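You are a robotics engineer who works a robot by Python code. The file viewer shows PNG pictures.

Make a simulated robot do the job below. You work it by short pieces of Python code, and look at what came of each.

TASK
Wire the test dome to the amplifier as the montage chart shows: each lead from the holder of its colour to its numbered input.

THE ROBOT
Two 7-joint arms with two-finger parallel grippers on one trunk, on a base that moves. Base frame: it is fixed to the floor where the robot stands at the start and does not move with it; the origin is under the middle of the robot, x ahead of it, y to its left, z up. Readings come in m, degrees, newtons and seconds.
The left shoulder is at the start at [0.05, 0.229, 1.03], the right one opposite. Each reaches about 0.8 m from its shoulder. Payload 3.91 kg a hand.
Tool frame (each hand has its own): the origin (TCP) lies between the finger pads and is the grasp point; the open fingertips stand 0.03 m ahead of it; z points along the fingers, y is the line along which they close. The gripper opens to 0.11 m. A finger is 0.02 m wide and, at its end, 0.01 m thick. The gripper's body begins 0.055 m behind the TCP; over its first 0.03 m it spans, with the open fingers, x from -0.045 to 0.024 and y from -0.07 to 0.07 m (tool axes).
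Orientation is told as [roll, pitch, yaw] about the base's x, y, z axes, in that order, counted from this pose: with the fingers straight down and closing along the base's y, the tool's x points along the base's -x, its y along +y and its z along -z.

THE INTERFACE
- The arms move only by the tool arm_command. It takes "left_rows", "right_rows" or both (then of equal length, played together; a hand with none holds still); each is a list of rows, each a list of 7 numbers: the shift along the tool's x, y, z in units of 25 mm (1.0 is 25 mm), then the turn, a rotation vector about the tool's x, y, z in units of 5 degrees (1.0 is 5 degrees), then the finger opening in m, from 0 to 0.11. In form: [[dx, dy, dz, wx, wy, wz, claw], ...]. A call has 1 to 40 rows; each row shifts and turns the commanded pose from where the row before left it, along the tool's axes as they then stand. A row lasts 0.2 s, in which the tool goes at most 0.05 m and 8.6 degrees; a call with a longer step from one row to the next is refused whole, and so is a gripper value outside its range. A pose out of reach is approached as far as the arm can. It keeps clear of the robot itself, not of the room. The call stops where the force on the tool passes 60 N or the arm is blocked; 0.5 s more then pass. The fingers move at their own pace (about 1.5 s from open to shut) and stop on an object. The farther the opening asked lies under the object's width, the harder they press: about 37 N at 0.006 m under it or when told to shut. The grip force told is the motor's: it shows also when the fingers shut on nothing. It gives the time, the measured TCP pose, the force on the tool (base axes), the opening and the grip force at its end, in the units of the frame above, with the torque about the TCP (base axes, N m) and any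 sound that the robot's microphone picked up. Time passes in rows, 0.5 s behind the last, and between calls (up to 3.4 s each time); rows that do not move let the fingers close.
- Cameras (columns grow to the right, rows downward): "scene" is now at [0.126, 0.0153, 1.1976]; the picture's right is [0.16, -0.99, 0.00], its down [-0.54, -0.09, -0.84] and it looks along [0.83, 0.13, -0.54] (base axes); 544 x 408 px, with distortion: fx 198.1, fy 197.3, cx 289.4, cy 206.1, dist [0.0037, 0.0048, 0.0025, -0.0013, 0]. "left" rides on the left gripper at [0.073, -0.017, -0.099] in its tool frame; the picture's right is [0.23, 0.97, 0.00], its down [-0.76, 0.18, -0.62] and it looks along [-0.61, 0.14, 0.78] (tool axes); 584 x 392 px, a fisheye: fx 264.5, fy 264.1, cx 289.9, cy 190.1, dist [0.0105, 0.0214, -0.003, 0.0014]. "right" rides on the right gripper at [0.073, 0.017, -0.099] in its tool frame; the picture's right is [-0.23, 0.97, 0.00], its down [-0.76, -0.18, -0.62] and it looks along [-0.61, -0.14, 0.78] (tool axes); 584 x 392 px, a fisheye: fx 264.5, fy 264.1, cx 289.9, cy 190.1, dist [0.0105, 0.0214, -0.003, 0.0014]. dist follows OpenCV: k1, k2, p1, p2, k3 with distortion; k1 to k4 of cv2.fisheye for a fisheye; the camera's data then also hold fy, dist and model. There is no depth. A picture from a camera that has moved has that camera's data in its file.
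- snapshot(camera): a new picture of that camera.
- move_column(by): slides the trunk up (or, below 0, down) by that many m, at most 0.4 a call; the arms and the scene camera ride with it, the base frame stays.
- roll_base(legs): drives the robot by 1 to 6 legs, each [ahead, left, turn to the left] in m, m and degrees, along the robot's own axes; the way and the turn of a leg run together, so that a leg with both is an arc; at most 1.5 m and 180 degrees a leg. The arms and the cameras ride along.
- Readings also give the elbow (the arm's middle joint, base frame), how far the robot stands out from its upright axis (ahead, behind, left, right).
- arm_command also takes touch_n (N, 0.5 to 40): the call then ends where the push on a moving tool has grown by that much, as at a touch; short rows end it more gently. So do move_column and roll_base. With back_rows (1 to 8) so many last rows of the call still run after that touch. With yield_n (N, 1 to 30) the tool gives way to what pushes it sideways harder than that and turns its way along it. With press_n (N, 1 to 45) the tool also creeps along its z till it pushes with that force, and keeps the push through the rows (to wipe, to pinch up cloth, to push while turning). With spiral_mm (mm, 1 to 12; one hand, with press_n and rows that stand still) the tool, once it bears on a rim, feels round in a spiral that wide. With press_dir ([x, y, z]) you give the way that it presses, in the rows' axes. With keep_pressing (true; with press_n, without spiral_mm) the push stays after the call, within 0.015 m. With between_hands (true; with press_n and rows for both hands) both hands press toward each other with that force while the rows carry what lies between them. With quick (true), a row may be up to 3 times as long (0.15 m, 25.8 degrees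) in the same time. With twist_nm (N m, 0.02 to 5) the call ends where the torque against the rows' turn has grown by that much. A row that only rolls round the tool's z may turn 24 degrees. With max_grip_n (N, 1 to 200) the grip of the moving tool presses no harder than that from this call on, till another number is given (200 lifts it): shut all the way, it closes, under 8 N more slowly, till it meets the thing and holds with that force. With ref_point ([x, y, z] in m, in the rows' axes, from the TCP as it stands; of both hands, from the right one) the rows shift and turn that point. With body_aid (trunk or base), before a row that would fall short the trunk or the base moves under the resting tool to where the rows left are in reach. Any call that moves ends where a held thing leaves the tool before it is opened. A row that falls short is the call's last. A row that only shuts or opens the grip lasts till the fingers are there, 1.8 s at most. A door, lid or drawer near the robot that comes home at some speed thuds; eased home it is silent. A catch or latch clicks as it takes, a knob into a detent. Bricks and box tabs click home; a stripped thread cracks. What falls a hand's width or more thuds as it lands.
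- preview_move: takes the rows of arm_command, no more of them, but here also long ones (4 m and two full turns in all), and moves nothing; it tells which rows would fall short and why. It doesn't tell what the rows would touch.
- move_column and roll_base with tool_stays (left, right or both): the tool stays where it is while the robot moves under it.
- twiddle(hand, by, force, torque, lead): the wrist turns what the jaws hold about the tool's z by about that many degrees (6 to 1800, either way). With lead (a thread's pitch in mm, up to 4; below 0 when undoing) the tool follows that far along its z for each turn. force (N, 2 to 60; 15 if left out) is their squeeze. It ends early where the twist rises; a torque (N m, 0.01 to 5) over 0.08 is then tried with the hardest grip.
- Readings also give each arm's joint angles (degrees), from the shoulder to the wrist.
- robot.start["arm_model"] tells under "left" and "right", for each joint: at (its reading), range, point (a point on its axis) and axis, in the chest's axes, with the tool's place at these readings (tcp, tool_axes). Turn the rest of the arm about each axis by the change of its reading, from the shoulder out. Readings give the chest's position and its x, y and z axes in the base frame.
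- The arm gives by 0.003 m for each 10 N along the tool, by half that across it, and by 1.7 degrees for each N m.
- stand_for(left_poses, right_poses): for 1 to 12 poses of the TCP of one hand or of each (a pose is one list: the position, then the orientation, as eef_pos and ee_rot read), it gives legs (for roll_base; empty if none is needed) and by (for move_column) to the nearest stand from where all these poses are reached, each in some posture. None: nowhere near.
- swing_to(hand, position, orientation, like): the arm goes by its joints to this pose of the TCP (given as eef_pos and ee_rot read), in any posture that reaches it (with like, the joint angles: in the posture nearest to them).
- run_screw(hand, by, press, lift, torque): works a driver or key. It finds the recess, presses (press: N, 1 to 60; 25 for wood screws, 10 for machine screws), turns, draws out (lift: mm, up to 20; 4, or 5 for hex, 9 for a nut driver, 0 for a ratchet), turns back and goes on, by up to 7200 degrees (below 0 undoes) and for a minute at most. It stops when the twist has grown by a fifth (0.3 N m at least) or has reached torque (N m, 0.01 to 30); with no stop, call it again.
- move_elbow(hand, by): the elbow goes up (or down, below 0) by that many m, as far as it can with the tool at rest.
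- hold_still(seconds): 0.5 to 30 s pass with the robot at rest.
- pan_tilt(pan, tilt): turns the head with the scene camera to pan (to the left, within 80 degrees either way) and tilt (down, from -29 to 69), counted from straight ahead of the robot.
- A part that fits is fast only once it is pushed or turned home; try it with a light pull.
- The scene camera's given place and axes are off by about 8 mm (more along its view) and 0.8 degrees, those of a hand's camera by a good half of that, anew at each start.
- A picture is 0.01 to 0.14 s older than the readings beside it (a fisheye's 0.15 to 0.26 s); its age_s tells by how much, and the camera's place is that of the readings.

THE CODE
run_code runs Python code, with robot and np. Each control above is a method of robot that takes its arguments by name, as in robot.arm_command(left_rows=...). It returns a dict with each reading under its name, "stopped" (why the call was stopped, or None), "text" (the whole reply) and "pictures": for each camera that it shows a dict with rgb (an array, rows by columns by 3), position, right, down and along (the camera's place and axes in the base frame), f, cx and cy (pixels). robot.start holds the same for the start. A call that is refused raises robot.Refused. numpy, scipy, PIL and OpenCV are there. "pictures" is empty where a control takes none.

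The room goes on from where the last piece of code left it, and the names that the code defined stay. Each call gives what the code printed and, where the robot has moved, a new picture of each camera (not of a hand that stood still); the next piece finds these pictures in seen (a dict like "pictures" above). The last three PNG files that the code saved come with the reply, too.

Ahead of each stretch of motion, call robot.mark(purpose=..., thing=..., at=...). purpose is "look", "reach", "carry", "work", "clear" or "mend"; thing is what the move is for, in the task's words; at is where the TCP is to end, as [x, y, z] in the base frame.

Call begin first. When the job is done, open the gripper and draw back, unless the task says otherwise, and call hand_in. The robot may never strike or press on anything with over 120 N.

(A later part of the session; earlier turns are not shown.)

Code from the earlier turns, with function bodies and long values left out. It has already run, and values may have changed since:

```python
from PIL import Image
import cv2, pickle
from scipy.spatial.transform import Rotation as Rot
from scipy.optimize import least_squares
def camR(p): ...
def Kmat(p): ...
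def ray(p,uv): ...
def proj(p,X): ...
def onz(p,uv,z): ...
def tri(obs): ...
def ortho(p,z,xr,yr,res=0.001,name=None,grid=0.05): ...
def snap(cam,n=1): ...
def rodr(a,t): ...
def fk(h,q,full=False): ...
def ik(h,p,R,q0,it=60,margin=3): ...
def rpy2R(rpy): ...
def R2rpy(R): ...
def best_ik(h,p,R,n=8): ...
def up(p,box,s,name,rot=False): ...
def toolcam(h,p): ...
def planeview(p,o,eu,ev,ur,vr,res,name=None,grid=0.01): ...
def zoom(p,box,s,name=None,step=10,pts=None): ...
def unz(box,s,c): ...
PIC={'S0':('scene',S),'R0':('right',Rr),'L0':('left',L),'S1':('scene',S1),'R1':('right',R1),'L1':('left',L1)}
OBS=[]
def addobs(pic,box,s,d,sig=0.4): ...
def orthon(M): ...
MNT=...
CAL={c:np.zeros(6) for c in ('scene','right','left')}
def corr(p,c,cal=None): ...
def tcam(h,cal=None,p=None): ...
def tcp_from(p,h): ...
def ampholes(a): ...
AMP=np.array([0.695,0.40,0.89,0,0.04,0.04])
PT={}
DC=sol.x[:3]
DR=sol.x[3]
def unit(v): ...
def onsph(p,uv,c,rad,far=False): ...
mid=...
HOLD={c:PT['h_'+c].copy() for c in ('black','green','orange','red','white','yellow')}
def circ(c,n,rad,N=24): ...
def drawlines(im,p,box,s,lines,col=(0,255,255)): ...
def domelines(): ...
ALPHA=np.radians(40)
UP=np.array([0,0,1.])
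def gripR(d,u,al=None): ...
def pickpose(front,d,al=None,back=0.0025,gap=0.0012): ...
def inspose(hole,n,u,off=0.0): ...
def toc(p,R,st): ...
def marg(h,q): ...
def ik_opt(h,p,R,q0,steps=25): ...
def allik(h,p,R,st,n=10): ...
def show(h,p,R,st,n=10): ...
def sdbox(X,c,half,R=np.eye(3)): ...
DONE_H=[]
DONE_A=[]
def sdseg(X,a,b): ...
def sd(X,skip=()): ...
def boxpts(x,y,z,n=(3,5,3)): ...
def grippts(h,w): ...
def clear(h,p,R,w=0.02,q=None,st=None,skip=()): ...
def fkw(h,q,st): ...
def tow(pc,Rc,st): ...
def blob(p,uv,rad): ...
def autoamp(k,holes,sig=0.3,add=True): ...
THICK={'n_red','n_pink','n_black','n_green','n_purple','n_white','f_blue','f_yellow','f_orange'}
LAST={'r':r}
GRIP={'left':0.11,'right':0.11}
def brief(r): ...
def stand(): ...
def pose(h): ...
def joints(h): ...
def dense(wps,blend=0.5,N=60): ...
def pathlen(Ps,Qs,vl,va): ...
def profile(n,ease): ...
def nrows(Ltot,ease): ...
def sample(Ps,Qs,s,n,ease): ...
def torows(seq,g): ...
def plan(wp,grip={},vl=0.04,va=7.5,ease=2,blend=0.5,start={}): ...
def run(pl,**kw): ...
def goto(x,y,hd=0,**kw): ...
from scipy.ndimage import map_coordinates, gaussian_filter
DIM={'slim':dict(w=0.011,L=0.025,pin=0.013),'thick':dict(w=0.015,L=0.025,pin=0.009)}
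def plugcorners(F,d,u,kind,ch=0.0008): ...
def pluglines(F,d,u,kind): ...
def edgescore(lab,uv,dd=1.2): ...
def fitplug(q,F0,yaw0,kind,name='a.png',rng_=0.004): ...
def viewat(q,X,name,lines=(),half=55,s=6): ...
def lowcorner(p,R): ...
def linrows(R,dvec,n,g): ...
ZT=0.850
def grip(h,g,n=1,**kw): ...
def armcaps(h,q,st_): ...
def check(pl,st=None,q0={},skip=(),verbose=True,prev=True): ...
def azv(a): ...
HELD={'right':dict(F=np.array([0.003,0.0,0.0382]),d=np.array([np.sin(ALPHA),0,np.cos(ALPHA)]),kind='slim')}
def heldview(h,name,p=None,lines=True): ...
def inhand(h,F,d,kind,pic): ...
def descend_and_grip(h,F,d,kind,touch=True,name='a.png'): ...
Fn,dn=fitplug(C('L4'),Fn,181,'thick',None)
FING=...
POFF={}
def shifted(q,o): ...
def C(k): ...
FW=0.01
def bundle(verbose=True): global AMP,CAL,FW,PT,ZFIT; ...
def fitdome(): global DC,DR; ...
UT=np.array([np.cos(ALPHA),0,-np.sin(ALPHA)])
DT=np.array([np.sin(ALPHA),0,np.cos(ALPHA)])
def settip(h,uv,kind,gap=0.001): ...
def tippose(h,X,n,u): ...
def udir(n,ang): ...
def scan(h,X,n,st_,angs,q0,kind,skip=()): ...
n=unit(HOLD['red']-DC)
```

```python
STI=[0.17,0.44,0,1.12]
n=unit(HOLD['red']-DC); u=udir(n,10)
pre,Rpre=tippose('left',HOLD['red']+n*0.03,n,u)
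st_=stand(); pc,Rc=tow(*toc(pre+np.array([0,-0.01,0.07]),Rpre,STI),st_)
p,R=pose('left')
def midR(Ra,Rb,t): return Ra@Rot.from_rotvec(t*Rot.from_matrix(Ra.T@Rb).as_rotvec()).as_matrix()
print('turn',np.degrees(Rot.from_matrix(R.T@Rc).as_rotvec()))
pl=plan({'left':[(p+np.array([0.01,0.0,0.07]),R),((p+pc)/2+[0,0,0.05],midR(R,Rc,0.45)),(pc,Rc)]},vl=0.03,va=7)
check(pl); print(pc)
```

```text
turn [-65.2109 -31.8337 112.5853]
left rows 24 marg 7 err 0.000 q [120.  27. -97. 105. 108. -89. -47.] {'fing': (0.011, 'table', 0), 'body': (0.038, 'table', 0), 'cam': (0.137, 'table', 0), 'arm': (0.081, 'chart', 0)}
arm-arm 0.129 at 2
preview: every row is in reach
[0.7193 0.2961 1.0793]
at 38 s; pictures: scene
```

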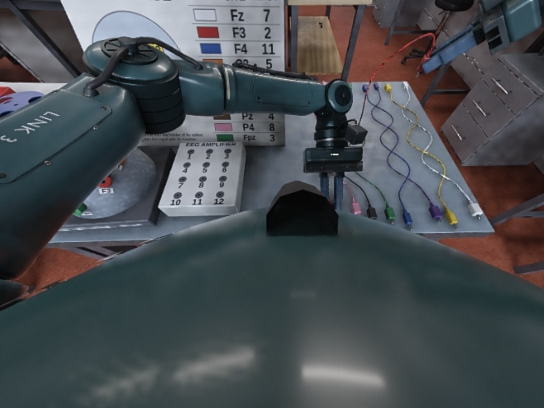

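```python
robot.mark(purpose="carry",thing="red lead's electrode to holder F3",at=pre.round(3).tolist())
r=run(pl)
if not r['stopped']: r=goto(*STI[:3])
```

```text
t=42.8 stopped=None base=[0.3057, 0.2239, -0.0] chest=[0.3022, 0.2266, 1.1169]
 left pos=[0.7195, 0.2943, 1.0771] rot=[7.4, 6.4, -123.2] F=[0.0, -1.0, 0.7] M=[0.04, -0.05, -0.03] w=0.0137 g=37.1 q=[117, 28, -94, 106, 106, -92, -46]
 right pos=[0.8411, -0.0573, 1.0478] rot=[-0.4, -40.0, 70.2] F=[1.2, 0.2, -0.5] M=[0.0, -0.01, 0.0] w=0.011 g=37.4 q=[74, 56, -51, 83, 106, -85, -44]
  >left joints allow a turn about the tool's z of: [130.0, -250.0]
t=45.4 stopped=None base=[0.1657, 0.4406, 0.1] chest=[0.1678, 0.4389, 1.1155]
 left pos=[0.5837, 0.5093, 1.0775] rot=[7.3, 6.5, -123.0] F=[0.0, 0.8, -0.1] M=[0.01, -0.02, 0.03] w=0.0137 g=36.9 q=[117, 28, -94, 106, 106, -92, -46]
 right pos=[0.7053, 0.1562, 1.0497] rot=[-0.4, -40.1, 70.3] F=[-0.5, -0.3, 0.1] M=[-0.02, 0.01, 0.03] w=0.011 g=37.4 q=[74, 56, -51, 83, 106, -85, -44]
at 45 s; pictures: scene, right, left
```

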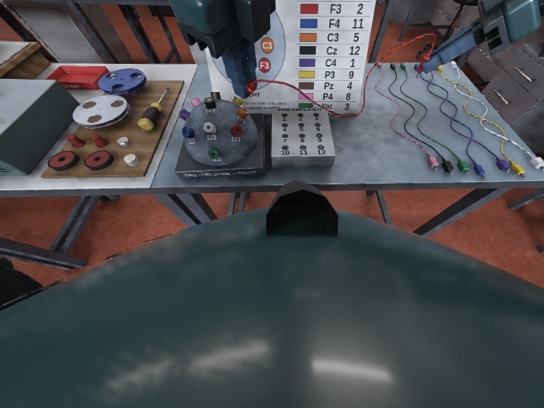

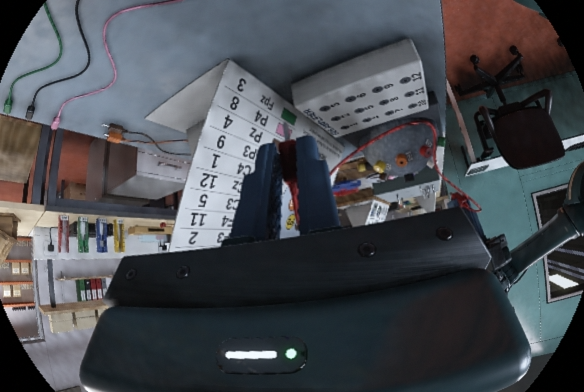

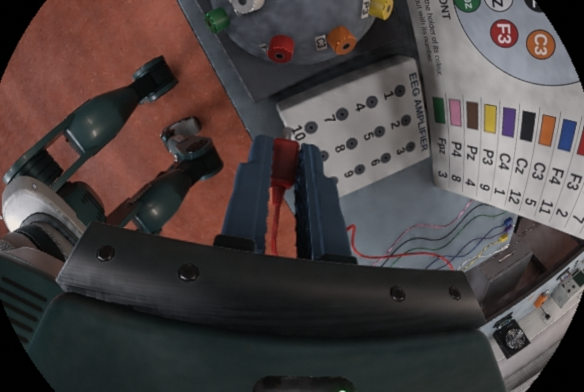

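```python
PIC['L5']=('left',snap('left',2));PIC['S5']=('scene',snap('scene',2));PIC['R8']=('right',snap('right',2))
g=autoamp('L5',[1,2,3,4,5,6,7,8,9,10]); g=autoamp('S5',range(1,13),0.4)
box=(195,0,425,90); im=zoom(PIC['L5'][1],box,6); a=drawlines(im.copy(),C('L5'),box,6,domelines()); Image.fromarray(np.vstack([im,a])).save('a.png')
box=(280,30,450,190); im=zoom(PIC['R8'][1],box,7); drawlines(im,C('R8'),box,7,[circ(PT[k],UP,0.0072) for k in range(1,13)]); Image.fromarray(im).save('b.png')
```

```text
L5 1 [-1.1  1. ]; L5 2 [-1.1  0.9]; L5 3 [-1.1  0.4]; L5 4 [-1.  1.]; L5 5 [-1.1  0.9]; L5 6 [-1.1  0.6]; L5 7 [-0.7  0.9]; L5 8 [-0.8  0.7]; L5 9 [-0.9  0.4]; L5 10 [-0.7  0.8]; 
S5 1 [-0.1  0.1]; S5 2 [-0.1  0.1]; S5 3 [-0.1  0.2]; S5 4 [0. 0.]; S5 5 [-0.1  0.3]; S5 6 [0.  0.2]; S5 7 [-0.1 -0. ]; S5 8 [-0.1  0.2]; S5 9 [-0.1  0. ]; S5 10 [-0.1  0.1]; S5 11 [-0.   0.1]; S5 12 [-0.   0.2];
at 45 s; pictures: a.png, b.png
```

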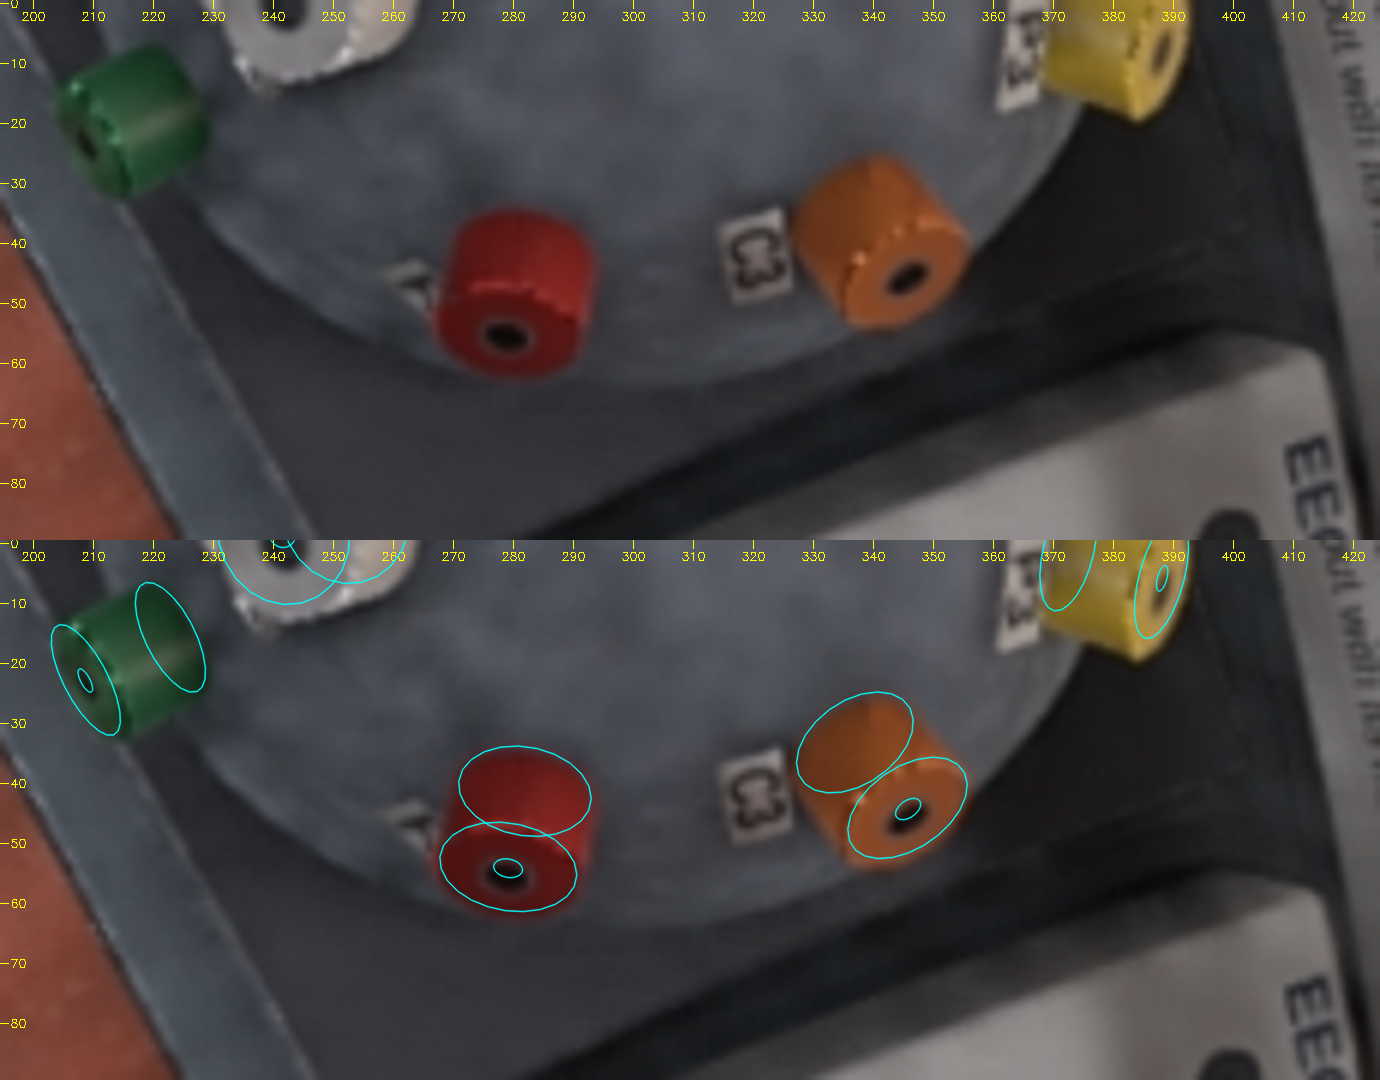

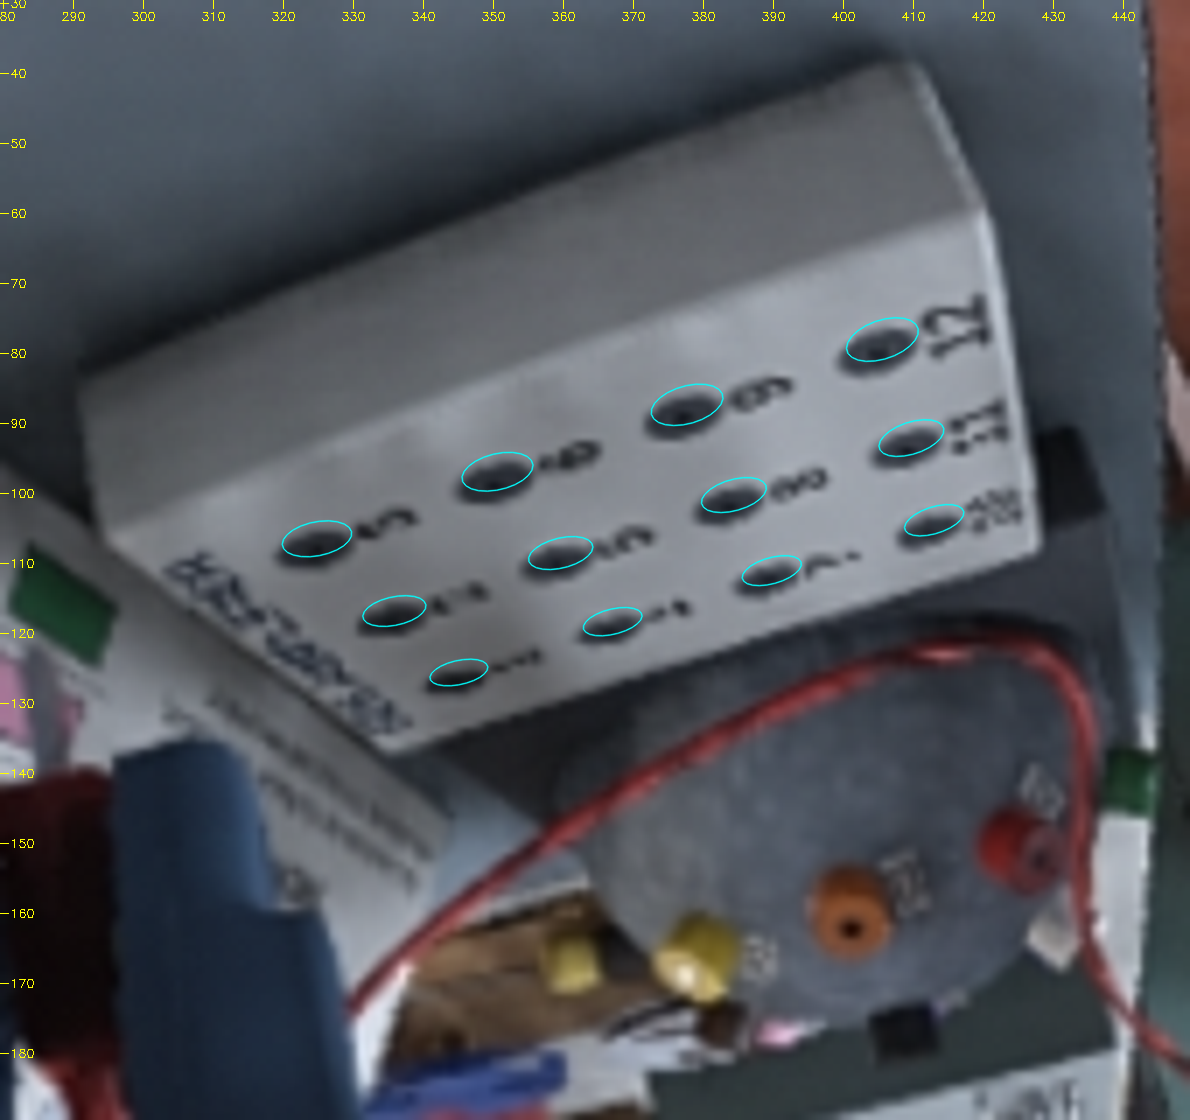

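```python
addobs('L5',(195,0),6,{'h_red':(506,336),'h_orange':(907,278),'h_yellow':(1161,50),'h_green':(87,143)})
addobs('R8',(280,30),7,{'h_orange':(851,928),'h_red':(1042,858),3:(314,546),6:(494,479),9:(683,413),12:(877,347),2:(392,617),5:(557,559),8:(730,502),11:(906,445),1:(457,678),4:(610,627),7:(768,577),10:(929,526)})
bundle(False); fitdome(); print(AMP,{c:(CAL[c][:3]*1000,np.degrees(CAL[c][3:])) for c in CAL})
settip('left',(287.8,126),'thick'); settip('right',(284.3,121.5),'slim')
n=unit(HOLD['red']-DC); u=udir(n,10)
pl=plan({'left':[tippose('left',HOLD['red']+n*0.04,n,u),tippose('left',HOLD['red']+n*0.008,n,u)]},vl=0.02)
check(pl)
r=run(pl)
def insview(h,X,n,name,extra=()):
    pic=snap(h,2); q=corr(pic,h); p,R=tcp_from(pic,h); T=p+R@HELD[h]['T']; d=R@HELD[h]['d']
    s=((X-T)@n)/(d@n); hit=T+d*s
    viewat(q,(T+X)/2,name,[circ(X,n,0.003),circ(X,n,0.0105 if n[2]<0.9999 else 0.0072),np.array([T,hit]),circ(hit,n,0.0005)]+list(extra),half=40,s=8)
    print('standoff %.4f'%s,'miss (tool)',(R.T@(X-hit)*1000).round(1),'tilt %.1f'%np.degrees(np.arccos(-d@n)))
    return pic
PIC['L6']=('left',insview('left',HOLD['red'],n,'a.png'))
```

```text
[0.6636 0.6026 0.8796 0.1026] [-0.0001 -0.      0.0001 -0.0002  0.0002  0.0001 -0.0001  0.0002 -0.     -0.0006]
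[0.6835 0.4089 0.8931 0.0306 0.0399 0.042 ] {'scene': (array([ 0.4177,  3.7244, 14.1254]), array([-0.4094,  0.0529, -0.4016])), 'right': (array([ 1.2928,  0.4745, -2.978 ]), array([ 0.4423,  0.1458, -0.3661])), 'left': (array([ 2.3974, -3.0902,  5.1632]), array([-0.2606,  0.0029,  0.591 ]))}
left tip [ 0.0105 -0.0002  0.0451] front [ 0.0041 -0.0002  0.0375]
right tip [0.0122 0.0001 0.0494] front [0.0032 0.0001 0.0387]
left rows 7 marg 27 err 0.000 q [ 110.   32. -100.  110.   96.  -84.  -47.] {'fing': (0.019, 'hred', 6), 'body': (0.095, 'hwhite', 6), 'cam': (0.117, 'hblack', 6), 'arm': (0.146, 'hwhite', 6)}
arm-arm 0.276 at 0
preview: every row is in reach
t=47.2 stopped=None base=[0.1655, 0.4409, 0.1] chest=[0.1677, 0.4387, 1.1163]
 left pos=[0.5966, 0.5334, 0.999] rot=[7.5, 6.5, -123.6] F=[-0.4, -0.4, -0.2] M=[0.01, 0.0, -0.01] w=0.0137 g=37.2 q=[110, 32, -100, 110, 96, -84, -47]
 right pos=[0.7058, 0.1571, 1.0493] rot=[-0.4, -40.1, 70.3] F=[-0.1, 0.2, -0.1] M=[-0.01, -0.02, 0.01] w=0.011 g=37.0 q=[74, 56, -51, 83, 106, -85, -44]
  >left joints allow a turn about the tool's z of: [120.0, -220.0]
box (249, 81, 329, 161) s 8
standoff 0.0073 miss (tool) [-1.2  1.2  1. ] tilt 0.1
at 47 s; pictures: scene, left, a.png
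```

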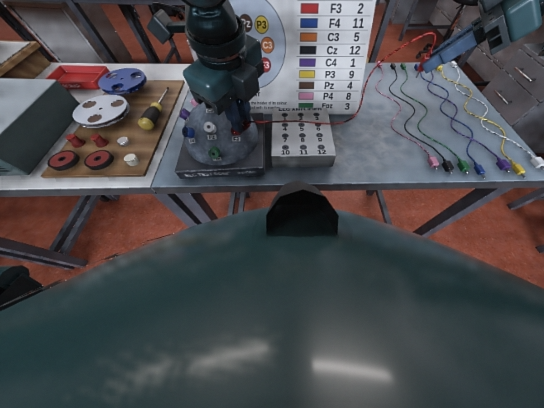

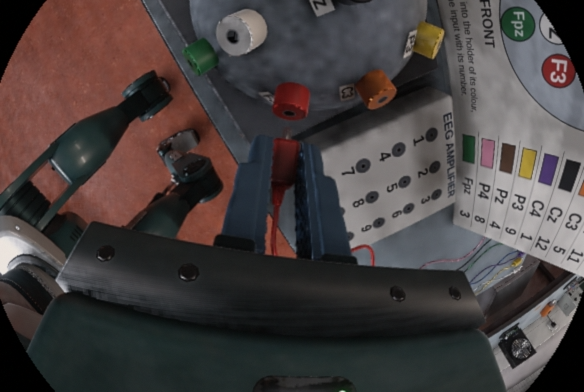

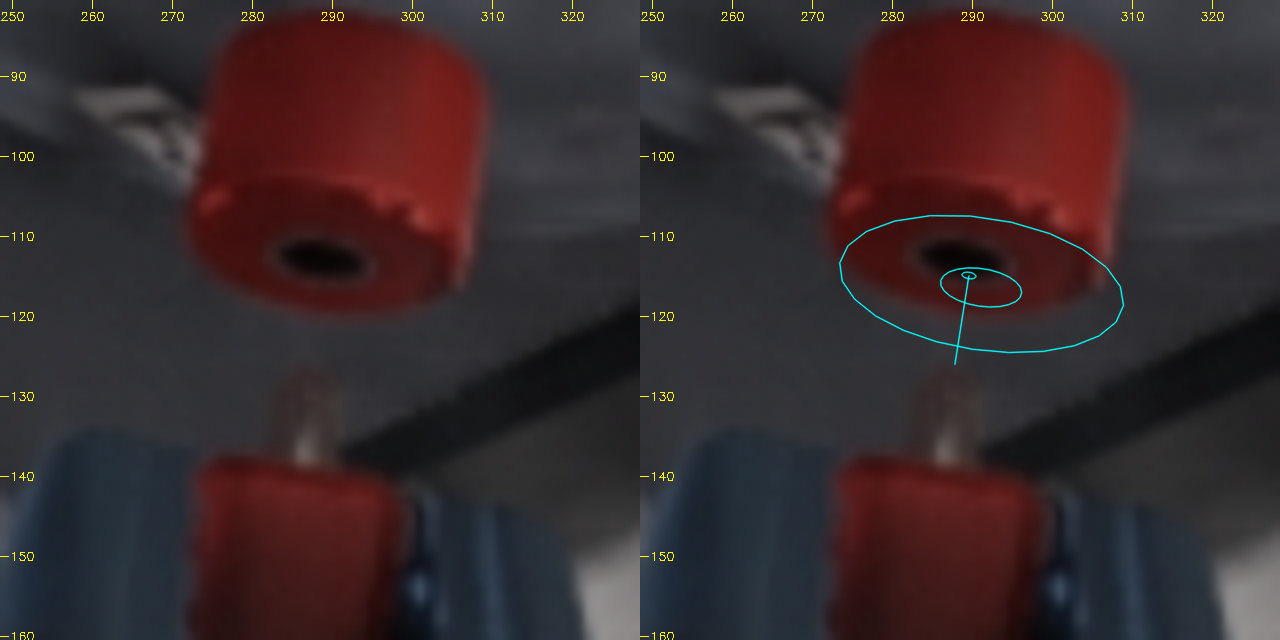

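```python
def findhole(q,X,n,r_in,r_out,search=0.005,res=0.0003):
    n=unit(n); v=q['position']-X; cosv=unit(v)@n
    if cosv<0.2: return None
    b=v-n*(v@n); b=unit(b) if np.linalg.norm(b)>1e-6 else unit(np.cross(n,[1,0.3,0.2])); a=np.cross(b,n)
    sb=min(search/cosv,0.014); ha=r_out+search; hb=r_out+sb
    us=np.arange(-int(ha/res),int(ha/res)+1)*res; vs=np.arange(-int(hb/res),int(hb/res)+1)*res; U,V=np.meshgrid(us,vs)
    uv=proj(q,X+U.reshape(-1,1)*a+V.reshape(-1,1)*b).astype(np.float32); u0=proj(q,X)
    if not(3<u0[0]<q['rgb'].shape[1]-3 and 3<u0[1]<q['rgb'].shape[0]-3): return None
    g=q['rgb'].max(2).astype(np.float32); im=cv2.remap(g,uv[:,0].reshape(U.shape),uv[:,1].reshape(U.shape),cv2.INTER_CUBIC,borderMode=cv2.BORDER_REPLICATE)
    k=int(r_out/res); yy,xx=np.mgrid[-k:k+1,-k:k+1]*res; rr=np.hypot(xx,yy); px=np.linalg.norm(v)/q['f']
    T=gaussian_filter((rr>r_in).astype(np.float32),(0.8*px/cosv/res,0.8*px/res),mode='nearest'); M=(rr<=r_out).astype(np.float32)
    sc=np.nan_to_num(cv2.matchTemplate(im,T,cv2.TM_CCOEFF_NORMED,mask=M),nan=-1,posinf=-1,neginf=-1); j,i=np.unravel_index(sc.argmax(),sc.shape)
    if i in (0,sc.shape[1]-1) or j in (0,sc.shape[0]-1): return None
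    sub=lambda l,c,r_:0.5*(l-r_)/(l-2*c+r_-1e-12)
    Y=X+a*(us[i+k]+res*sub(*sc[j,i-1:i+2]))+b*(vs[j+k]+res*sub(*sc[j-1:j+2,i]))
    return proj(q,Y),float(sc.max())
def features(q,search=0.005,minsc=0.85):
    out={}
    for k in range(1,13):
        if k in DONE_A: continue
        f=findhole(q,PT[k],UP,0.0074,0.0105,search)
        if f and f[1]>minsc: out[k]=f
    for c,X in HOLD.items():
        if c in DONE_H: continue
        f=findhole(q,X,X-DC,0.0032,0.0075,search)
        if f and f[1]>minsc: out['h_'+c]=f
    return out
def XOF(k): return HOLD[k[2:]] if isinstance(k,str) and k[:2]=='h_' else PT[k]
def localize(h,pic,manual={},drop=(),search=0.005,verbose=True,minsc=0.85):
    q=corr(pic,h); f={k:v[0] for k,v in features(q,search,minsc).items() if k not in drop}; f.update({k:np.array(v,float) for k,v in manual.items()})
    if not f: print('no features'); return q,np.zeros(6),f
    X=np.array([XOF(k) for k in f]); U=np.array(list(f.values()))
    def res(o): return np.r_[(proj(shifted(q,o),X).reshape(-1,2)-U).ravel()/0.4,o[:3]/0.001,o[3:]/np.radians(0.15)]
    s=least_squares(res,np.zeros(6),loss='soft_l1',f_scale=2,x_scale=0.001); q2=shifted(q,s.x)
    if verbose: print(h,'off mm',(s.x[:3]*1000).round(1),np.degrees(s.x[3:]).round(2),{k:e.round(1).tolist() for k,e in zip(f,proj(q2,X).reshape(-1,2)-U)})
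    return q2,s.x,f
def toolfrom(h,q):
    t=tcam(h); R=orthon(camR(q))@camR(t).T; return q['position']-R@t['position'],R
def insview(h,key,n,name,pic=None,**kw):
    pic=pic or snap(h,2); q,o,f=localize(h,pic,**kw); p,R=toolfrom(h,q); T=p+R@HELD[h]['T']; d=R@HELD[h]['d']; X=XOF(key).copy()
    if key in f:
        dr=ray(q,f[key]); X=q['position']+dr*((X-q['position'])@dr)
    s=((X-T)@n)/(d@n); hit=T+d*s
    if name: viewat(q,(T+X)/2,name,[circ(X,n,0.003),circ(X,n,0.0105 if isinstance(key,str) else 0.0074),np.array([T,hit]),circ(hit,n,0.0005)],half=40,s=8)
    miss=R.T@(X-hit); print('standoff %.4f'%s,'miss side %.1f depth %.1f'%(miss[1]*1000,miss@UT*1000),'tilt %.1f'%np.degrees(np.arccos(-d@n)))
    return dict(pic=pic,q=q,p=p,R=R,miss=miss,s=s,f=f,T=T)
V=insview('left','h_red',n,'a.png',pic=PIC['L6'][1])
s6=snap('scene',3); qs,_,_=localize('scene',s6)
viewat(qs,HOLD['red'],'b.png',pluglines(V['p']+V['R']@HELD['left']['F'],V['R']@DT,V['R']@UT,'thick'),half=20,s=16);
r9=snap('right',3); qr,_,_=localize('right',r9)
viewat(qr,HOLD['red'],'c.png',pluglines(V['p']+V['R']@HELD['left']['F'],V['R']@DT,V['R']@UT,'thick'),half=20,s=16);
```

```text
left off mm [ 0.6 -2.2  0.1] [-0.01  0.03 -0.05] {1: [-0.1, -0.0], 2: [0.0, -0.2], 3: [0.1, 0.1], 4: [0.1, 0.0], 5: [-0.1, -0.1], 6: [-0.0, -0.1], 7: [-0.2, 0.1], 8: [0.0, -0.2], 9: [0.0, -0.0], 'h_green': [-0.0, 0.0], 'h_orange': [-0.2, 0.3], 'h_red': [0.3, 0.5], 'h_white': [0.1, -0.5]}
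box (248, 79, 328, 159) s 8
standoff 0.0086 miss side -0.7 depth -0.2 tilt 0.0
scene off mm [-0.  -0.2 -0.2] [-0.02  0.02 -0.03] {1: [-0.0, -0.1], 2: [0.0, -0.1], 3: [0.1, 0.0], 4: [0.0, 0.1], 5: [0.0, -0.0], 6: [-0.1, -0.2], 7: [-0.0, 0.0], 8: [0.0, 0.2], 9: [-0.0, 0.2], 10: [0.1, 0.1], 11: [-0.0, -0.0], 12: [-0.1, -0.1], 'h_green': [0.1, -0.1], 'h_white': [0.0, 0.1]}
box (217, 109, 257, 149) s 16
right off mm [-0.5 -2.  -1.3] [-0.15  0.04  0.09] {1: [-0.1, 0.1], 2: [-0.0, 0.1], 3: [-0.4, -0.1], 4: [0.0, 0.0], 5: [0.3, -0.1], 6: [-0.1, -0.2], 7: [0.3, -0.1], 8: [0.2, -0.1], 9: [-0.0, -0.2], 10: [0.1, -0.1], 11: [-0.1, 0.0], 12: [-0.1, -0.1], 'h_orange': [0.3, 0.4], 'h_red': [-0.1, 0.1]}
box (408, 132, 448, 172) s 16
at 47 s; pictures: a.png, b.png, c.png
```

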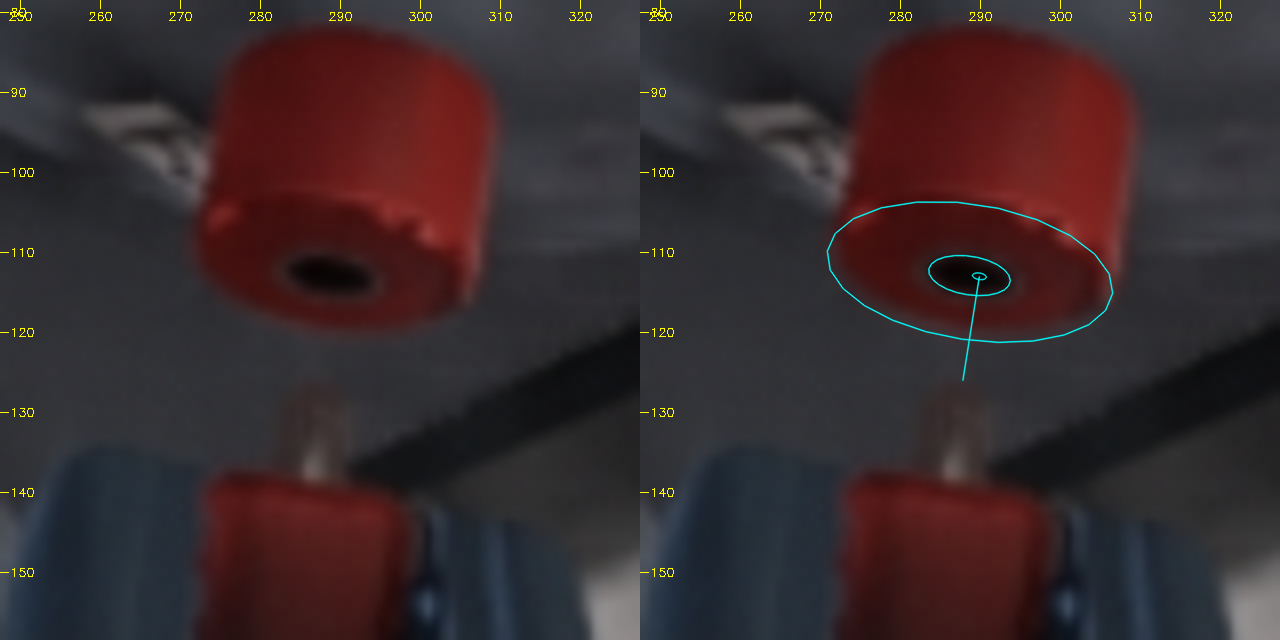

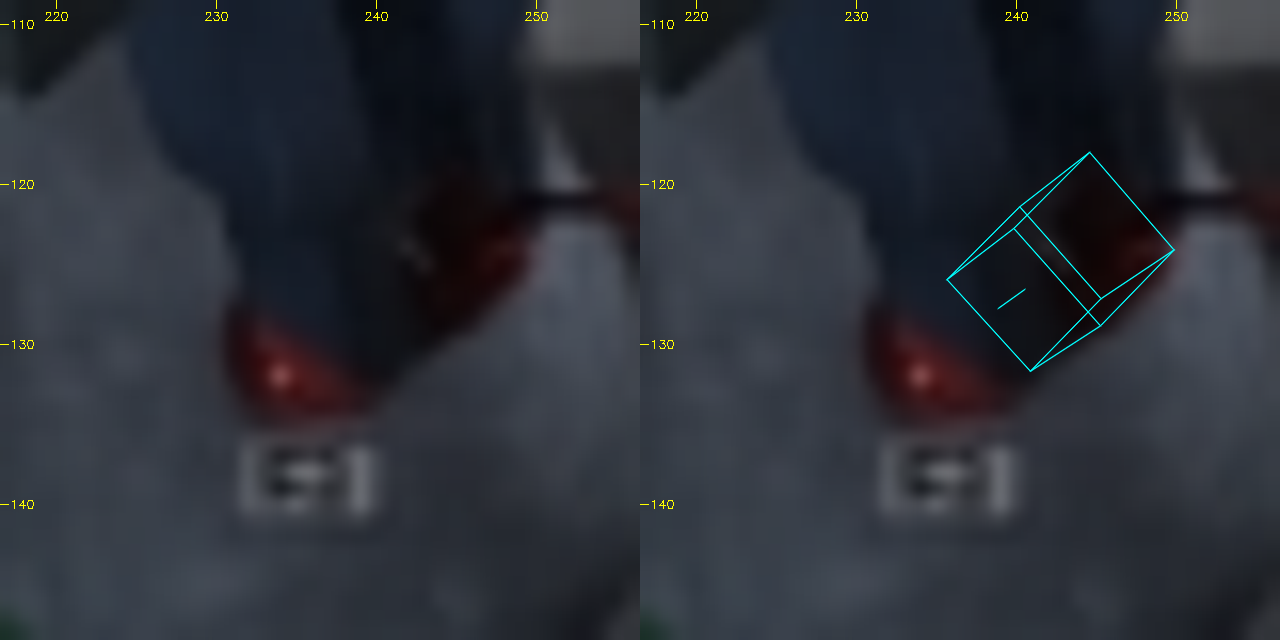

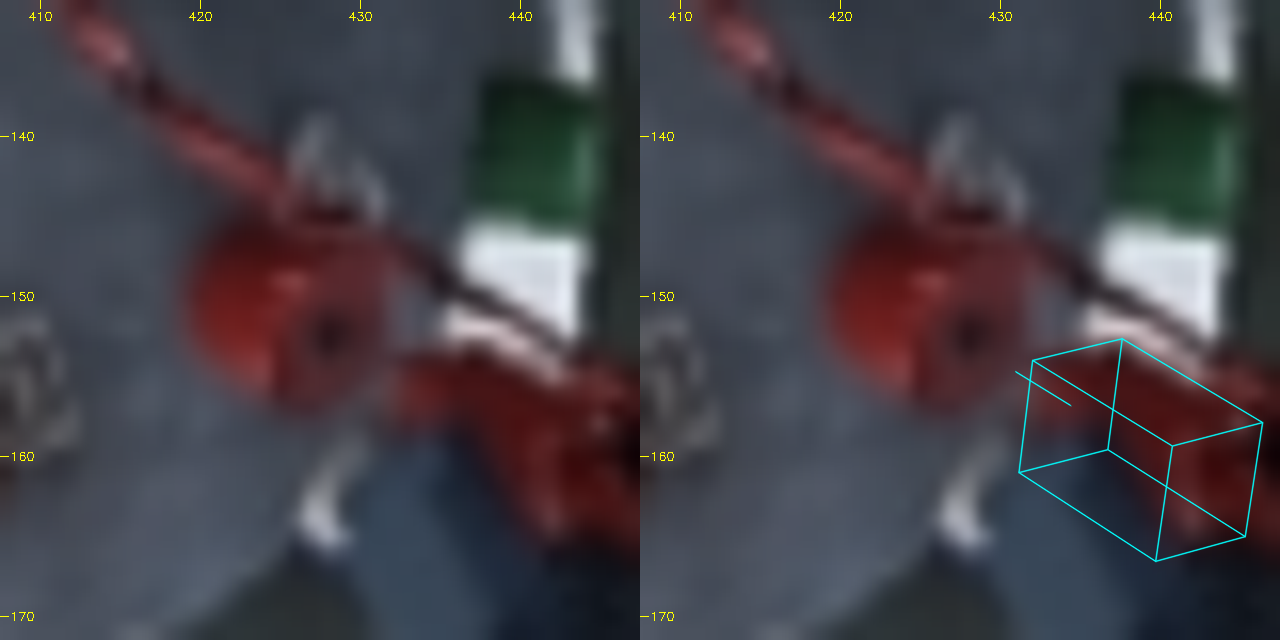

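```python
def toolrows(v,n,g): return [[float(x) for x in np.r_[np.array(v)/n/0.025,0,0,0,g]] for i in range(n)]
def push_in(h,V,touch=8,extra=0.003,**kw):
    pin=DIM[HELD[h]['kind']]['pin']; d=HELD[h]['d']; a=V['s']-0.002
    rows=toolrows(V['miss']+d*a,max(2,int(np.ceil(a/0.003))),0.0)+toolrows(d*(0.002+pin+extra),int(round((0.002+pin+extra)/0.0012)),0.0)
    return brief(robot.arm_command(**{h+'_rows':rows},touch_n=touch,**kw))
def ftool(h):
    r=LAST['r']; R=rpy2R(r[h+'_ee_rot']); f=R.T@np.array(r[h+'_contact_force']); print('force along pin %.1f side %.1f depth %.1f'%(-f@DT,f[1],f@UT))
robot.mark(purpose="work",thing="red lead's electrode into holder F3",at=tippose('left',HOLD['red']-n*0.01,n,u)[0].round(3).tolist())
r=push_in('left',V); ftool('left')
V2=insview('left','h_red',n,'a.png',drop=['h_red'])
```

```text
t=50.4 stopped=stopped in row 14 (left hand): the force on the tool changed by as much as was asked; the commanded pose now lies on the row's line, as far along as the tool got base=[0.1656, 0.4409, 0.1] chest=[0.1677, 0.4387, 1.1163]
 left pos=[0.6041, 0.5435, 0.9895] rot=[7.5, 6.1, -123.8] F=[-0.1, -1.3, 0.5] M=[0.0, 0.03, 0.0] w=0.0137 g=37.2 q=[109, 34, -100, 110, 95, -83, -49]
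 right pos=[0.7058, 0.1572, 1.0493] rot=[-0.4, -40.1, 70.3] F=[0.1, 0.3, -0.6] M=[0.0, -0.01, -0.02] w=0.011 g=36.9 q=[74, 56, -51, 83, 106, -85, -44]
  >left joints allow a turn about the tool's z of: [120.0, -220.0]
  >stopped in row 14 (left hand): the force on the tool changed by as much as was asked; the commanded pose now lies on the row's line, as far along as the tool got
force along pin 1.1 side 0.7 depth -0.5
left off mm [-0.  -1.6 -0. ] [-0.05  0.01 -0.07] {1: [-0.2, -0.1], 2: [-0.0, -0.2], 3: [0.1, -0.0], 4: [0.1, 0.0], 5: [-0.1, -0.0], 6: [-0.0, 0.0], 7: [-0.1, 0.1], 8: [0.1, -0.0], 9: [0.1, -0.0], 'h_orange': [-0.2, 0.7], 'h_white': [0.1, -0.3]}
box (247, 91, 327, 171) s 8
standoff -0.0059 miss side 0.3 depth -1.4 tilt 0.5
at 50 s; pictures: scene, left, a.png
```

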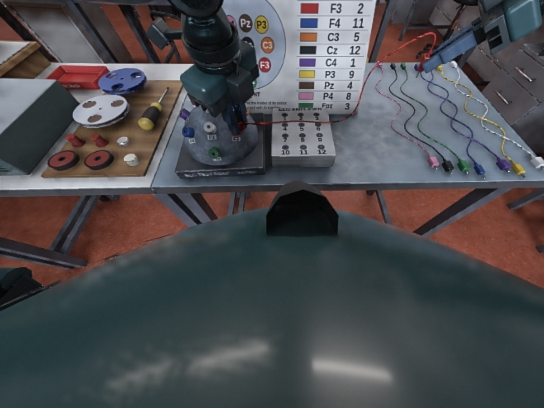

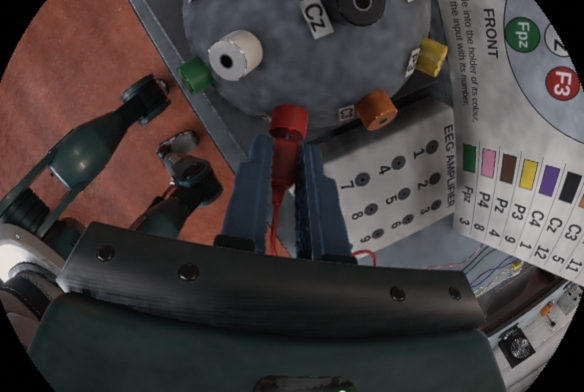

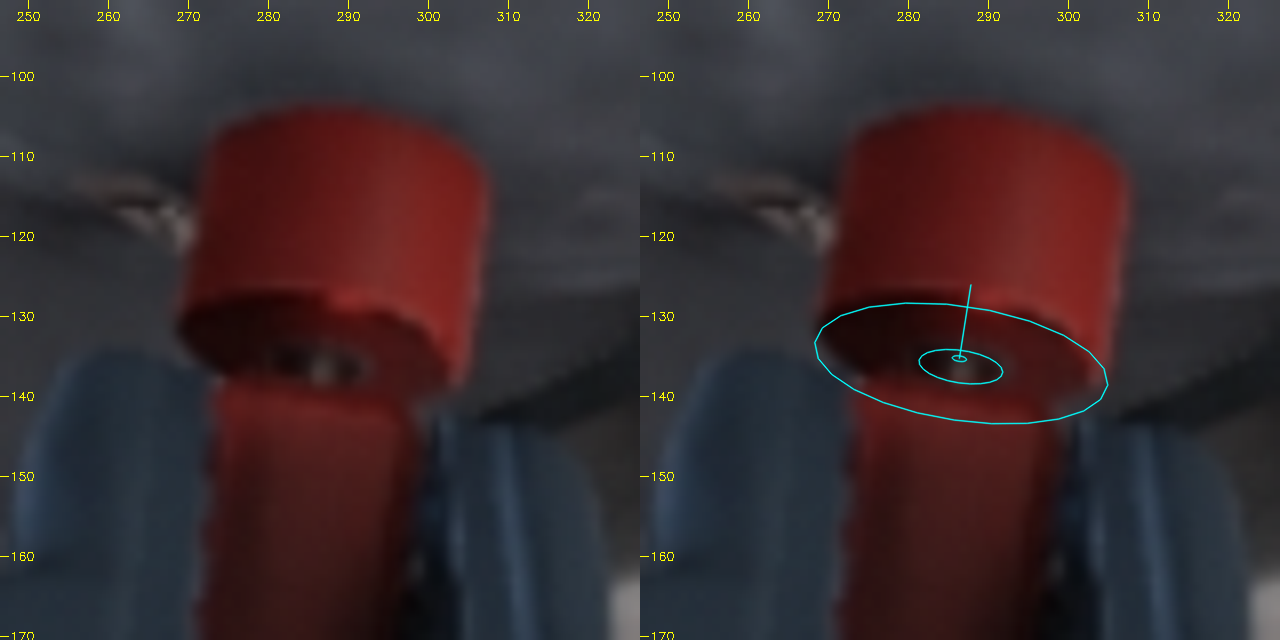

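```python
def press(h,f=16,n=7,**kw):
    r=brief(robot.arm_command(**{h+'_rows':[[0,0,0,0,0,0,0.0]]*n},press_n=f,press_dir=HELD[h]['d'].tolist(),**kw)); ftool(h); return r
r=press('left')
V2=insview('left','h_red',n,'a.png',drop=['h_red'])
```

```text
t=52.0 stopped=None base=[0.1655, 0.4408, -0.0] chest=[0.1662, 0.4388, 1.1154]
 left pos=[0.6062, 0.5443, 0.987] rot=[7.3, 6.0, -124.0] F=[-8.7, -9.9, 8.6] M=[-0.15, 0.19, 0.04] w=0.0137 g=36.6 q=[108, 34, -100, 110, 95, -83, -50]
 right pos=[0.7058, 0.1555, 1.05] rot=[-0.4, -40.1, 70.2] F=[0.3, -0.4, -0.2] M=[-0.01, 0.02, 0.0] w=0.011 g=37.3 q=[74, 56, -51, 83, 106, -85, -44]
  >left joints allow a turn about the tool's z of: [120.0, -220.0]
  >heard: snap
force along pin 15.5 side -0.4 depth -2.8
left off mm [ 0.1 -2.2  0.7] [0.   0.02 0.02] {1: [-0.1, -0.1], 2: [-0.1, -0.2], 3: [0.0, -0.1], 4: [0.1, -0.0], 5: [-0.0, -0.1], 6: [-0.0, -0.1], 7: [-0.0, 0.3], 8: [-0.1, -0.0], 9: [0.1, -0.0], 'h_orange': [0.0, 0.7], 'h_white': [-0.0, -0.2]}
box (246, 94, 326, 174) s 8
standoff -0.0098 miss side 0.3 depth -1.4 tilt 0.6
at 52 s; pictures: scene, a.png
```

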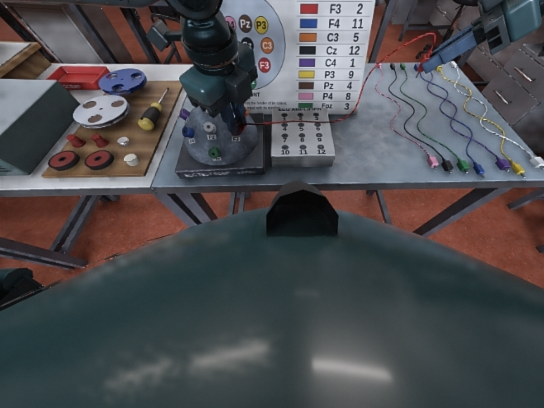

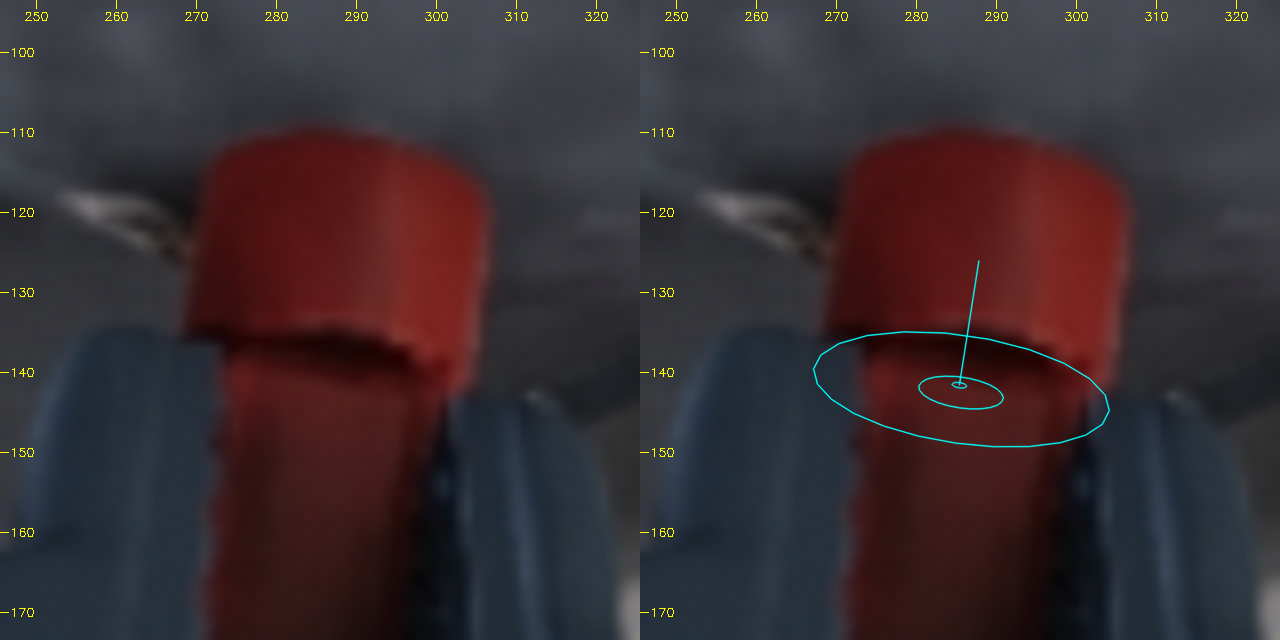

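```python
DONE_H.append('red')
robot.mark(purpose="clear",thing="red lead's electrode",at=[0.53,0.6,1.12])
r=grip('left',0.026)
p,R=pose('left'); RWAIT=rpy2R([0,25,0]); pw=np.array([0.53,0.61,1.13])
wpL=[(p-R[:,2]*0.05+R[:,0]*0.005,R),(p+np.array([-0.02,0.04,0.12]),midR(R,RWAIT,0.3)),(pw,RWAIT)]
ua=azv(-125); Ra=gripR([0,0,-1],ua)
pr,Rr_=pose('right')
TP=lambda X,R_=None:(np.array(X)-(Ra if R_ is None else R_)@HELD['right']['T'],Ra if R_ is None else R_)
wpR=[TP([0.72,0.30,1.10]),TP([0.75,0.47,1.10]),TP([0.755,0.47,1.0]),TP(PT[2]+[0,0.005,0.04]),TP(PT[2]+[0,0,0.008])]
pl=plan({'left':wpL,'right':wpR},vl=0.03,va=7)
check(pl)
```

```text
t=53.4 stopped=None base=[0.1655, 0.4409, 0.1] chest=[0.1672, 0.4389, 1.1154]
 left pos=[0.6062, 0.5442, 0.9871] rot=[7.3, 6.1, -124.0] F=[0.7, -0.6, -0.7] M=[-0.01, -0.01, 0.03] w=0.0258 g=0.0 q=[108, 34, -100, 110, 95, -83, -49]
 right pos=[0.7071, 0.1574, 1.0494] rot=[-0.4, -40.1, 70.2] F=[0.0, 0.1, -0.8] M=[-0.02, -0.03, 0.02] w=0.011 g=37.4 q=[74, 56, -51, 83, 106, -85, -44]
  >left joints allow a turn about the tool's z of: [120.0, -220.0]
left rows 22 marg 5 err 0.000 q [ 125.   39. -103.   96.  140. -110.   61.] {'fing': (0.002, 'hred', 0), 'body': (0.07, 'hred', 0), 'cam': (0.112, 'hblack', 0), 'arm': (0.116, 'hred', 0)}
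right rows 22 marg 33 err 0.000 q [ 73.  33. -70.  92.  75. -61.   1.] {'fing': (0.023, 'amp', 21), 'body': (0.079, 'amp', 21), 'cam': (0.066, 'amp', 21), 'arm': (0.119, 'amp', 21)}
arm-arm 0.081 at 12
preview: every row is in reach
at 53 s; pictures: scene, left
```

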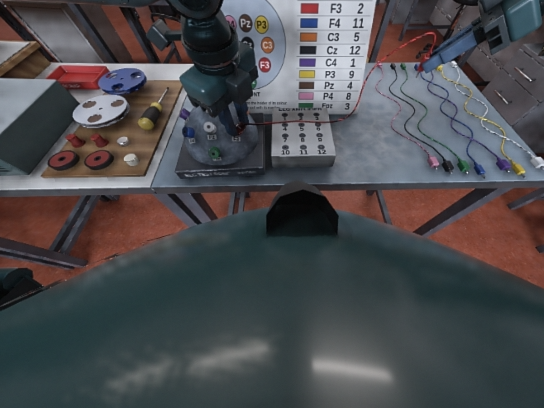

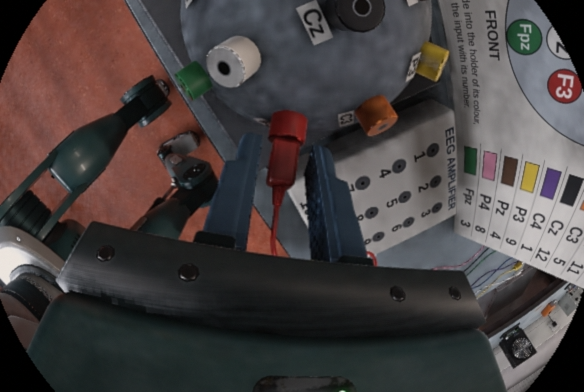

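```python
RWAIT=rpy2R([0,15,0]); pw=np.array([0.54,0.63,1.12])
wpL=[(p-R[:,2]*0.05+R[:,0]*0.005,R),(p+np.array([-0.02,0.05,0.11]),midR(R,RWAIT,0.3)),(pw,RWAIT)]
pl=plan({'left':wpL,'right':wpR[:2]},vl=0.03,va=7)
check(pl)
robot.mark(purpose="carry",thing="red lead's plug to input 2",at=wpR[-1][0].round(3).tolist())
r=run(pl)
```

```text
left rows 22 marg 9 err 0.000 q [ 126.   44. -102.  101.  131. -106.   60.] {'fing': (0.002, 'hred', 0), 'body': (0.07, 'hred', 0), 'cam': (0.112, 'hblack', 0), 'arm': (0.116, 'hred', 0)}
right rows 22 marg 33 err 0.000 q [102.  20. -74.  77.  94. -71.   4.] {'fing': (0.168, 'chart', 0), 'body': (0.187, 'chart', 21), 'cam': (0.211, 'table', 0), 'arm': (0.235, 'table', 0)}
arm-arm 0.104 at 21
preview: every row is in reach
t=58.3 stopped=None base=[0.1655, 0.4409, 0.1] chest=[0.1672, 0.439, 1.1153]
 left pos=[0.5428, 0.6314, 1.1149] rot=[0.3, 15.1, 0.5] F=[-0.3, 0.1, 0.4] M=[0.01, -0.02, 0.0] w=0.0258 g=0.0 q=[130, 43, -109, 101, 132, -103, 57]
 right pos=[0.7389, 0.4514, 1.1427] rot=[-0.5, -40.1, 55.0] F=[-0.1, 0.7, 0.3] M=[0.0, 0.0, -0.01] w=0.011 g=36.5 q=[94, 17, -62, 77, 83, -79, 4]
  >left joints allow a turn about the tool's z of: [240.0, -130.0]
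  >right joints allow a turn about the tool's z of: [170.0, -170.0]
at 58 s; pictures: scene, right, left
```

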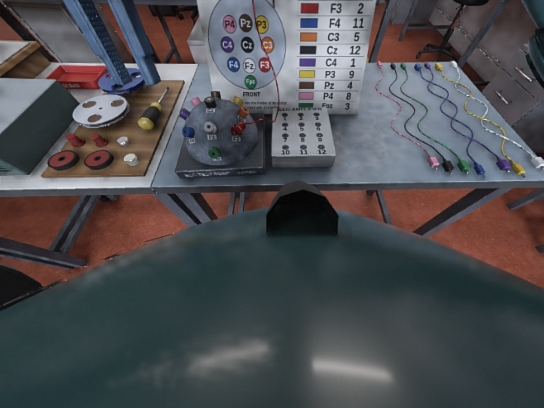

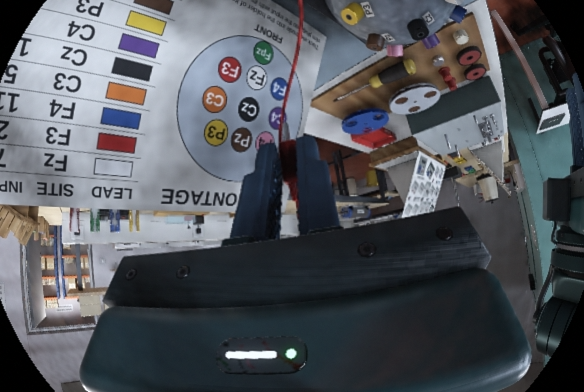

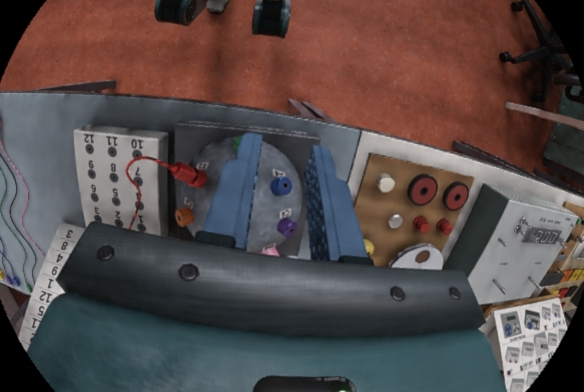

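```python
PIC['L7']=('left',snap('left',3))
q,o,f=localize('left',PIC['L7'][1])
for k,v in f.items(): OBS.append(('L7',k,v,0.35))
zoom(PIC['L7'][1],(150,115,330,265),7,'b.png',pts=list(f.values()));
wpR=[TP([0.755,0.505,1.04]),TP([0.755,0.485,0.97]),TP(PT[2]+[0,0.008,0.04]),TP(PT[2]+[0,0,0.008])]
pl=plan({'right':wpR},vl=0.025,va=7)
check(pl)
r=run(pl)
V=insview('right',2,UP,'a.png')
```

```text
left off mm [-0.3 -1.1  0.2] [-0.2   0.05 -0.11] {4: [-0.1, -0.2], 5: [0.1, 0.0], 6: [-0.1, -0.1], 7: [-0.2, -0.1], 8: [-0.0, -0.1], 9: [-0.0, -0.1], 10: [0.2, 0.4], 11: [0.0, 0.0], 12: [-0.0, -0.0], 'h_orange': [-0.3, 0.4], 'h_blue': [0.5, 0.2], 'h_purple': [-0.3, -0.7]}
right rows 12 marg 40 err 0.000 q [ 73.  33. -71.  92.  76. -60.   1.] {'fing': (0.023, 'amp', 11), 'body': (0.079, 'amp', 11), 'cam': (0.066, 'amp', 11), 'arm': (0.119, 'amp', 11)}
arm-arm 0.089 at 2
preview: every row is in reach
t=61.2 stopped=None base=[0.1655, 0.4409, 0.1] chest=[0.1672, 0.4389, 1.1156]
 left pos=[0.5424, 0.6317, 1.1147] rot=[0.3, 15.0, 0.4] F=[-0.1, -0.7, 0.7] M=[0.01, -0.01, 0.01] w=0.0258 g=0.0 q=[132, 43, -110, 102, 133, -102, 56]
 right pos=[0.7298, 0.393, 0.9463] rot=[0.1, -39.7, 55.2] F=[-0.2, -0.2, -0.9] M=[0.01, -0.03, -0.03] w=0.011 g=36.9 q=[72, 32, -69, 92, 75, -62, 1]
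  >right joints allow a turn about the tool's z of: [210.0, -170.0]
right off mm [-1.9 -2.1 -0.5] [0.17 0.02 0.13] {2: [0.3, -0.1], 3: [0.0, -0.1], 4: [-0.3, -0.1], 5: [0.0, -0.2], 6: [-0.2, 0.1], 7: [0.3, -0.1], 8: [0.0, -0.1], 10: [-0.4, 0.1], 'h_orange': [0.0, 0.4], 'h_yellow': [0.4, 0.4]}
box (242, 76, 322, 156) s 8
standoff 0.0088 miss side -1.4 depth -3.3 tilt 0.2
at 61 s; pictures: scene, right, b.png, a.png
```

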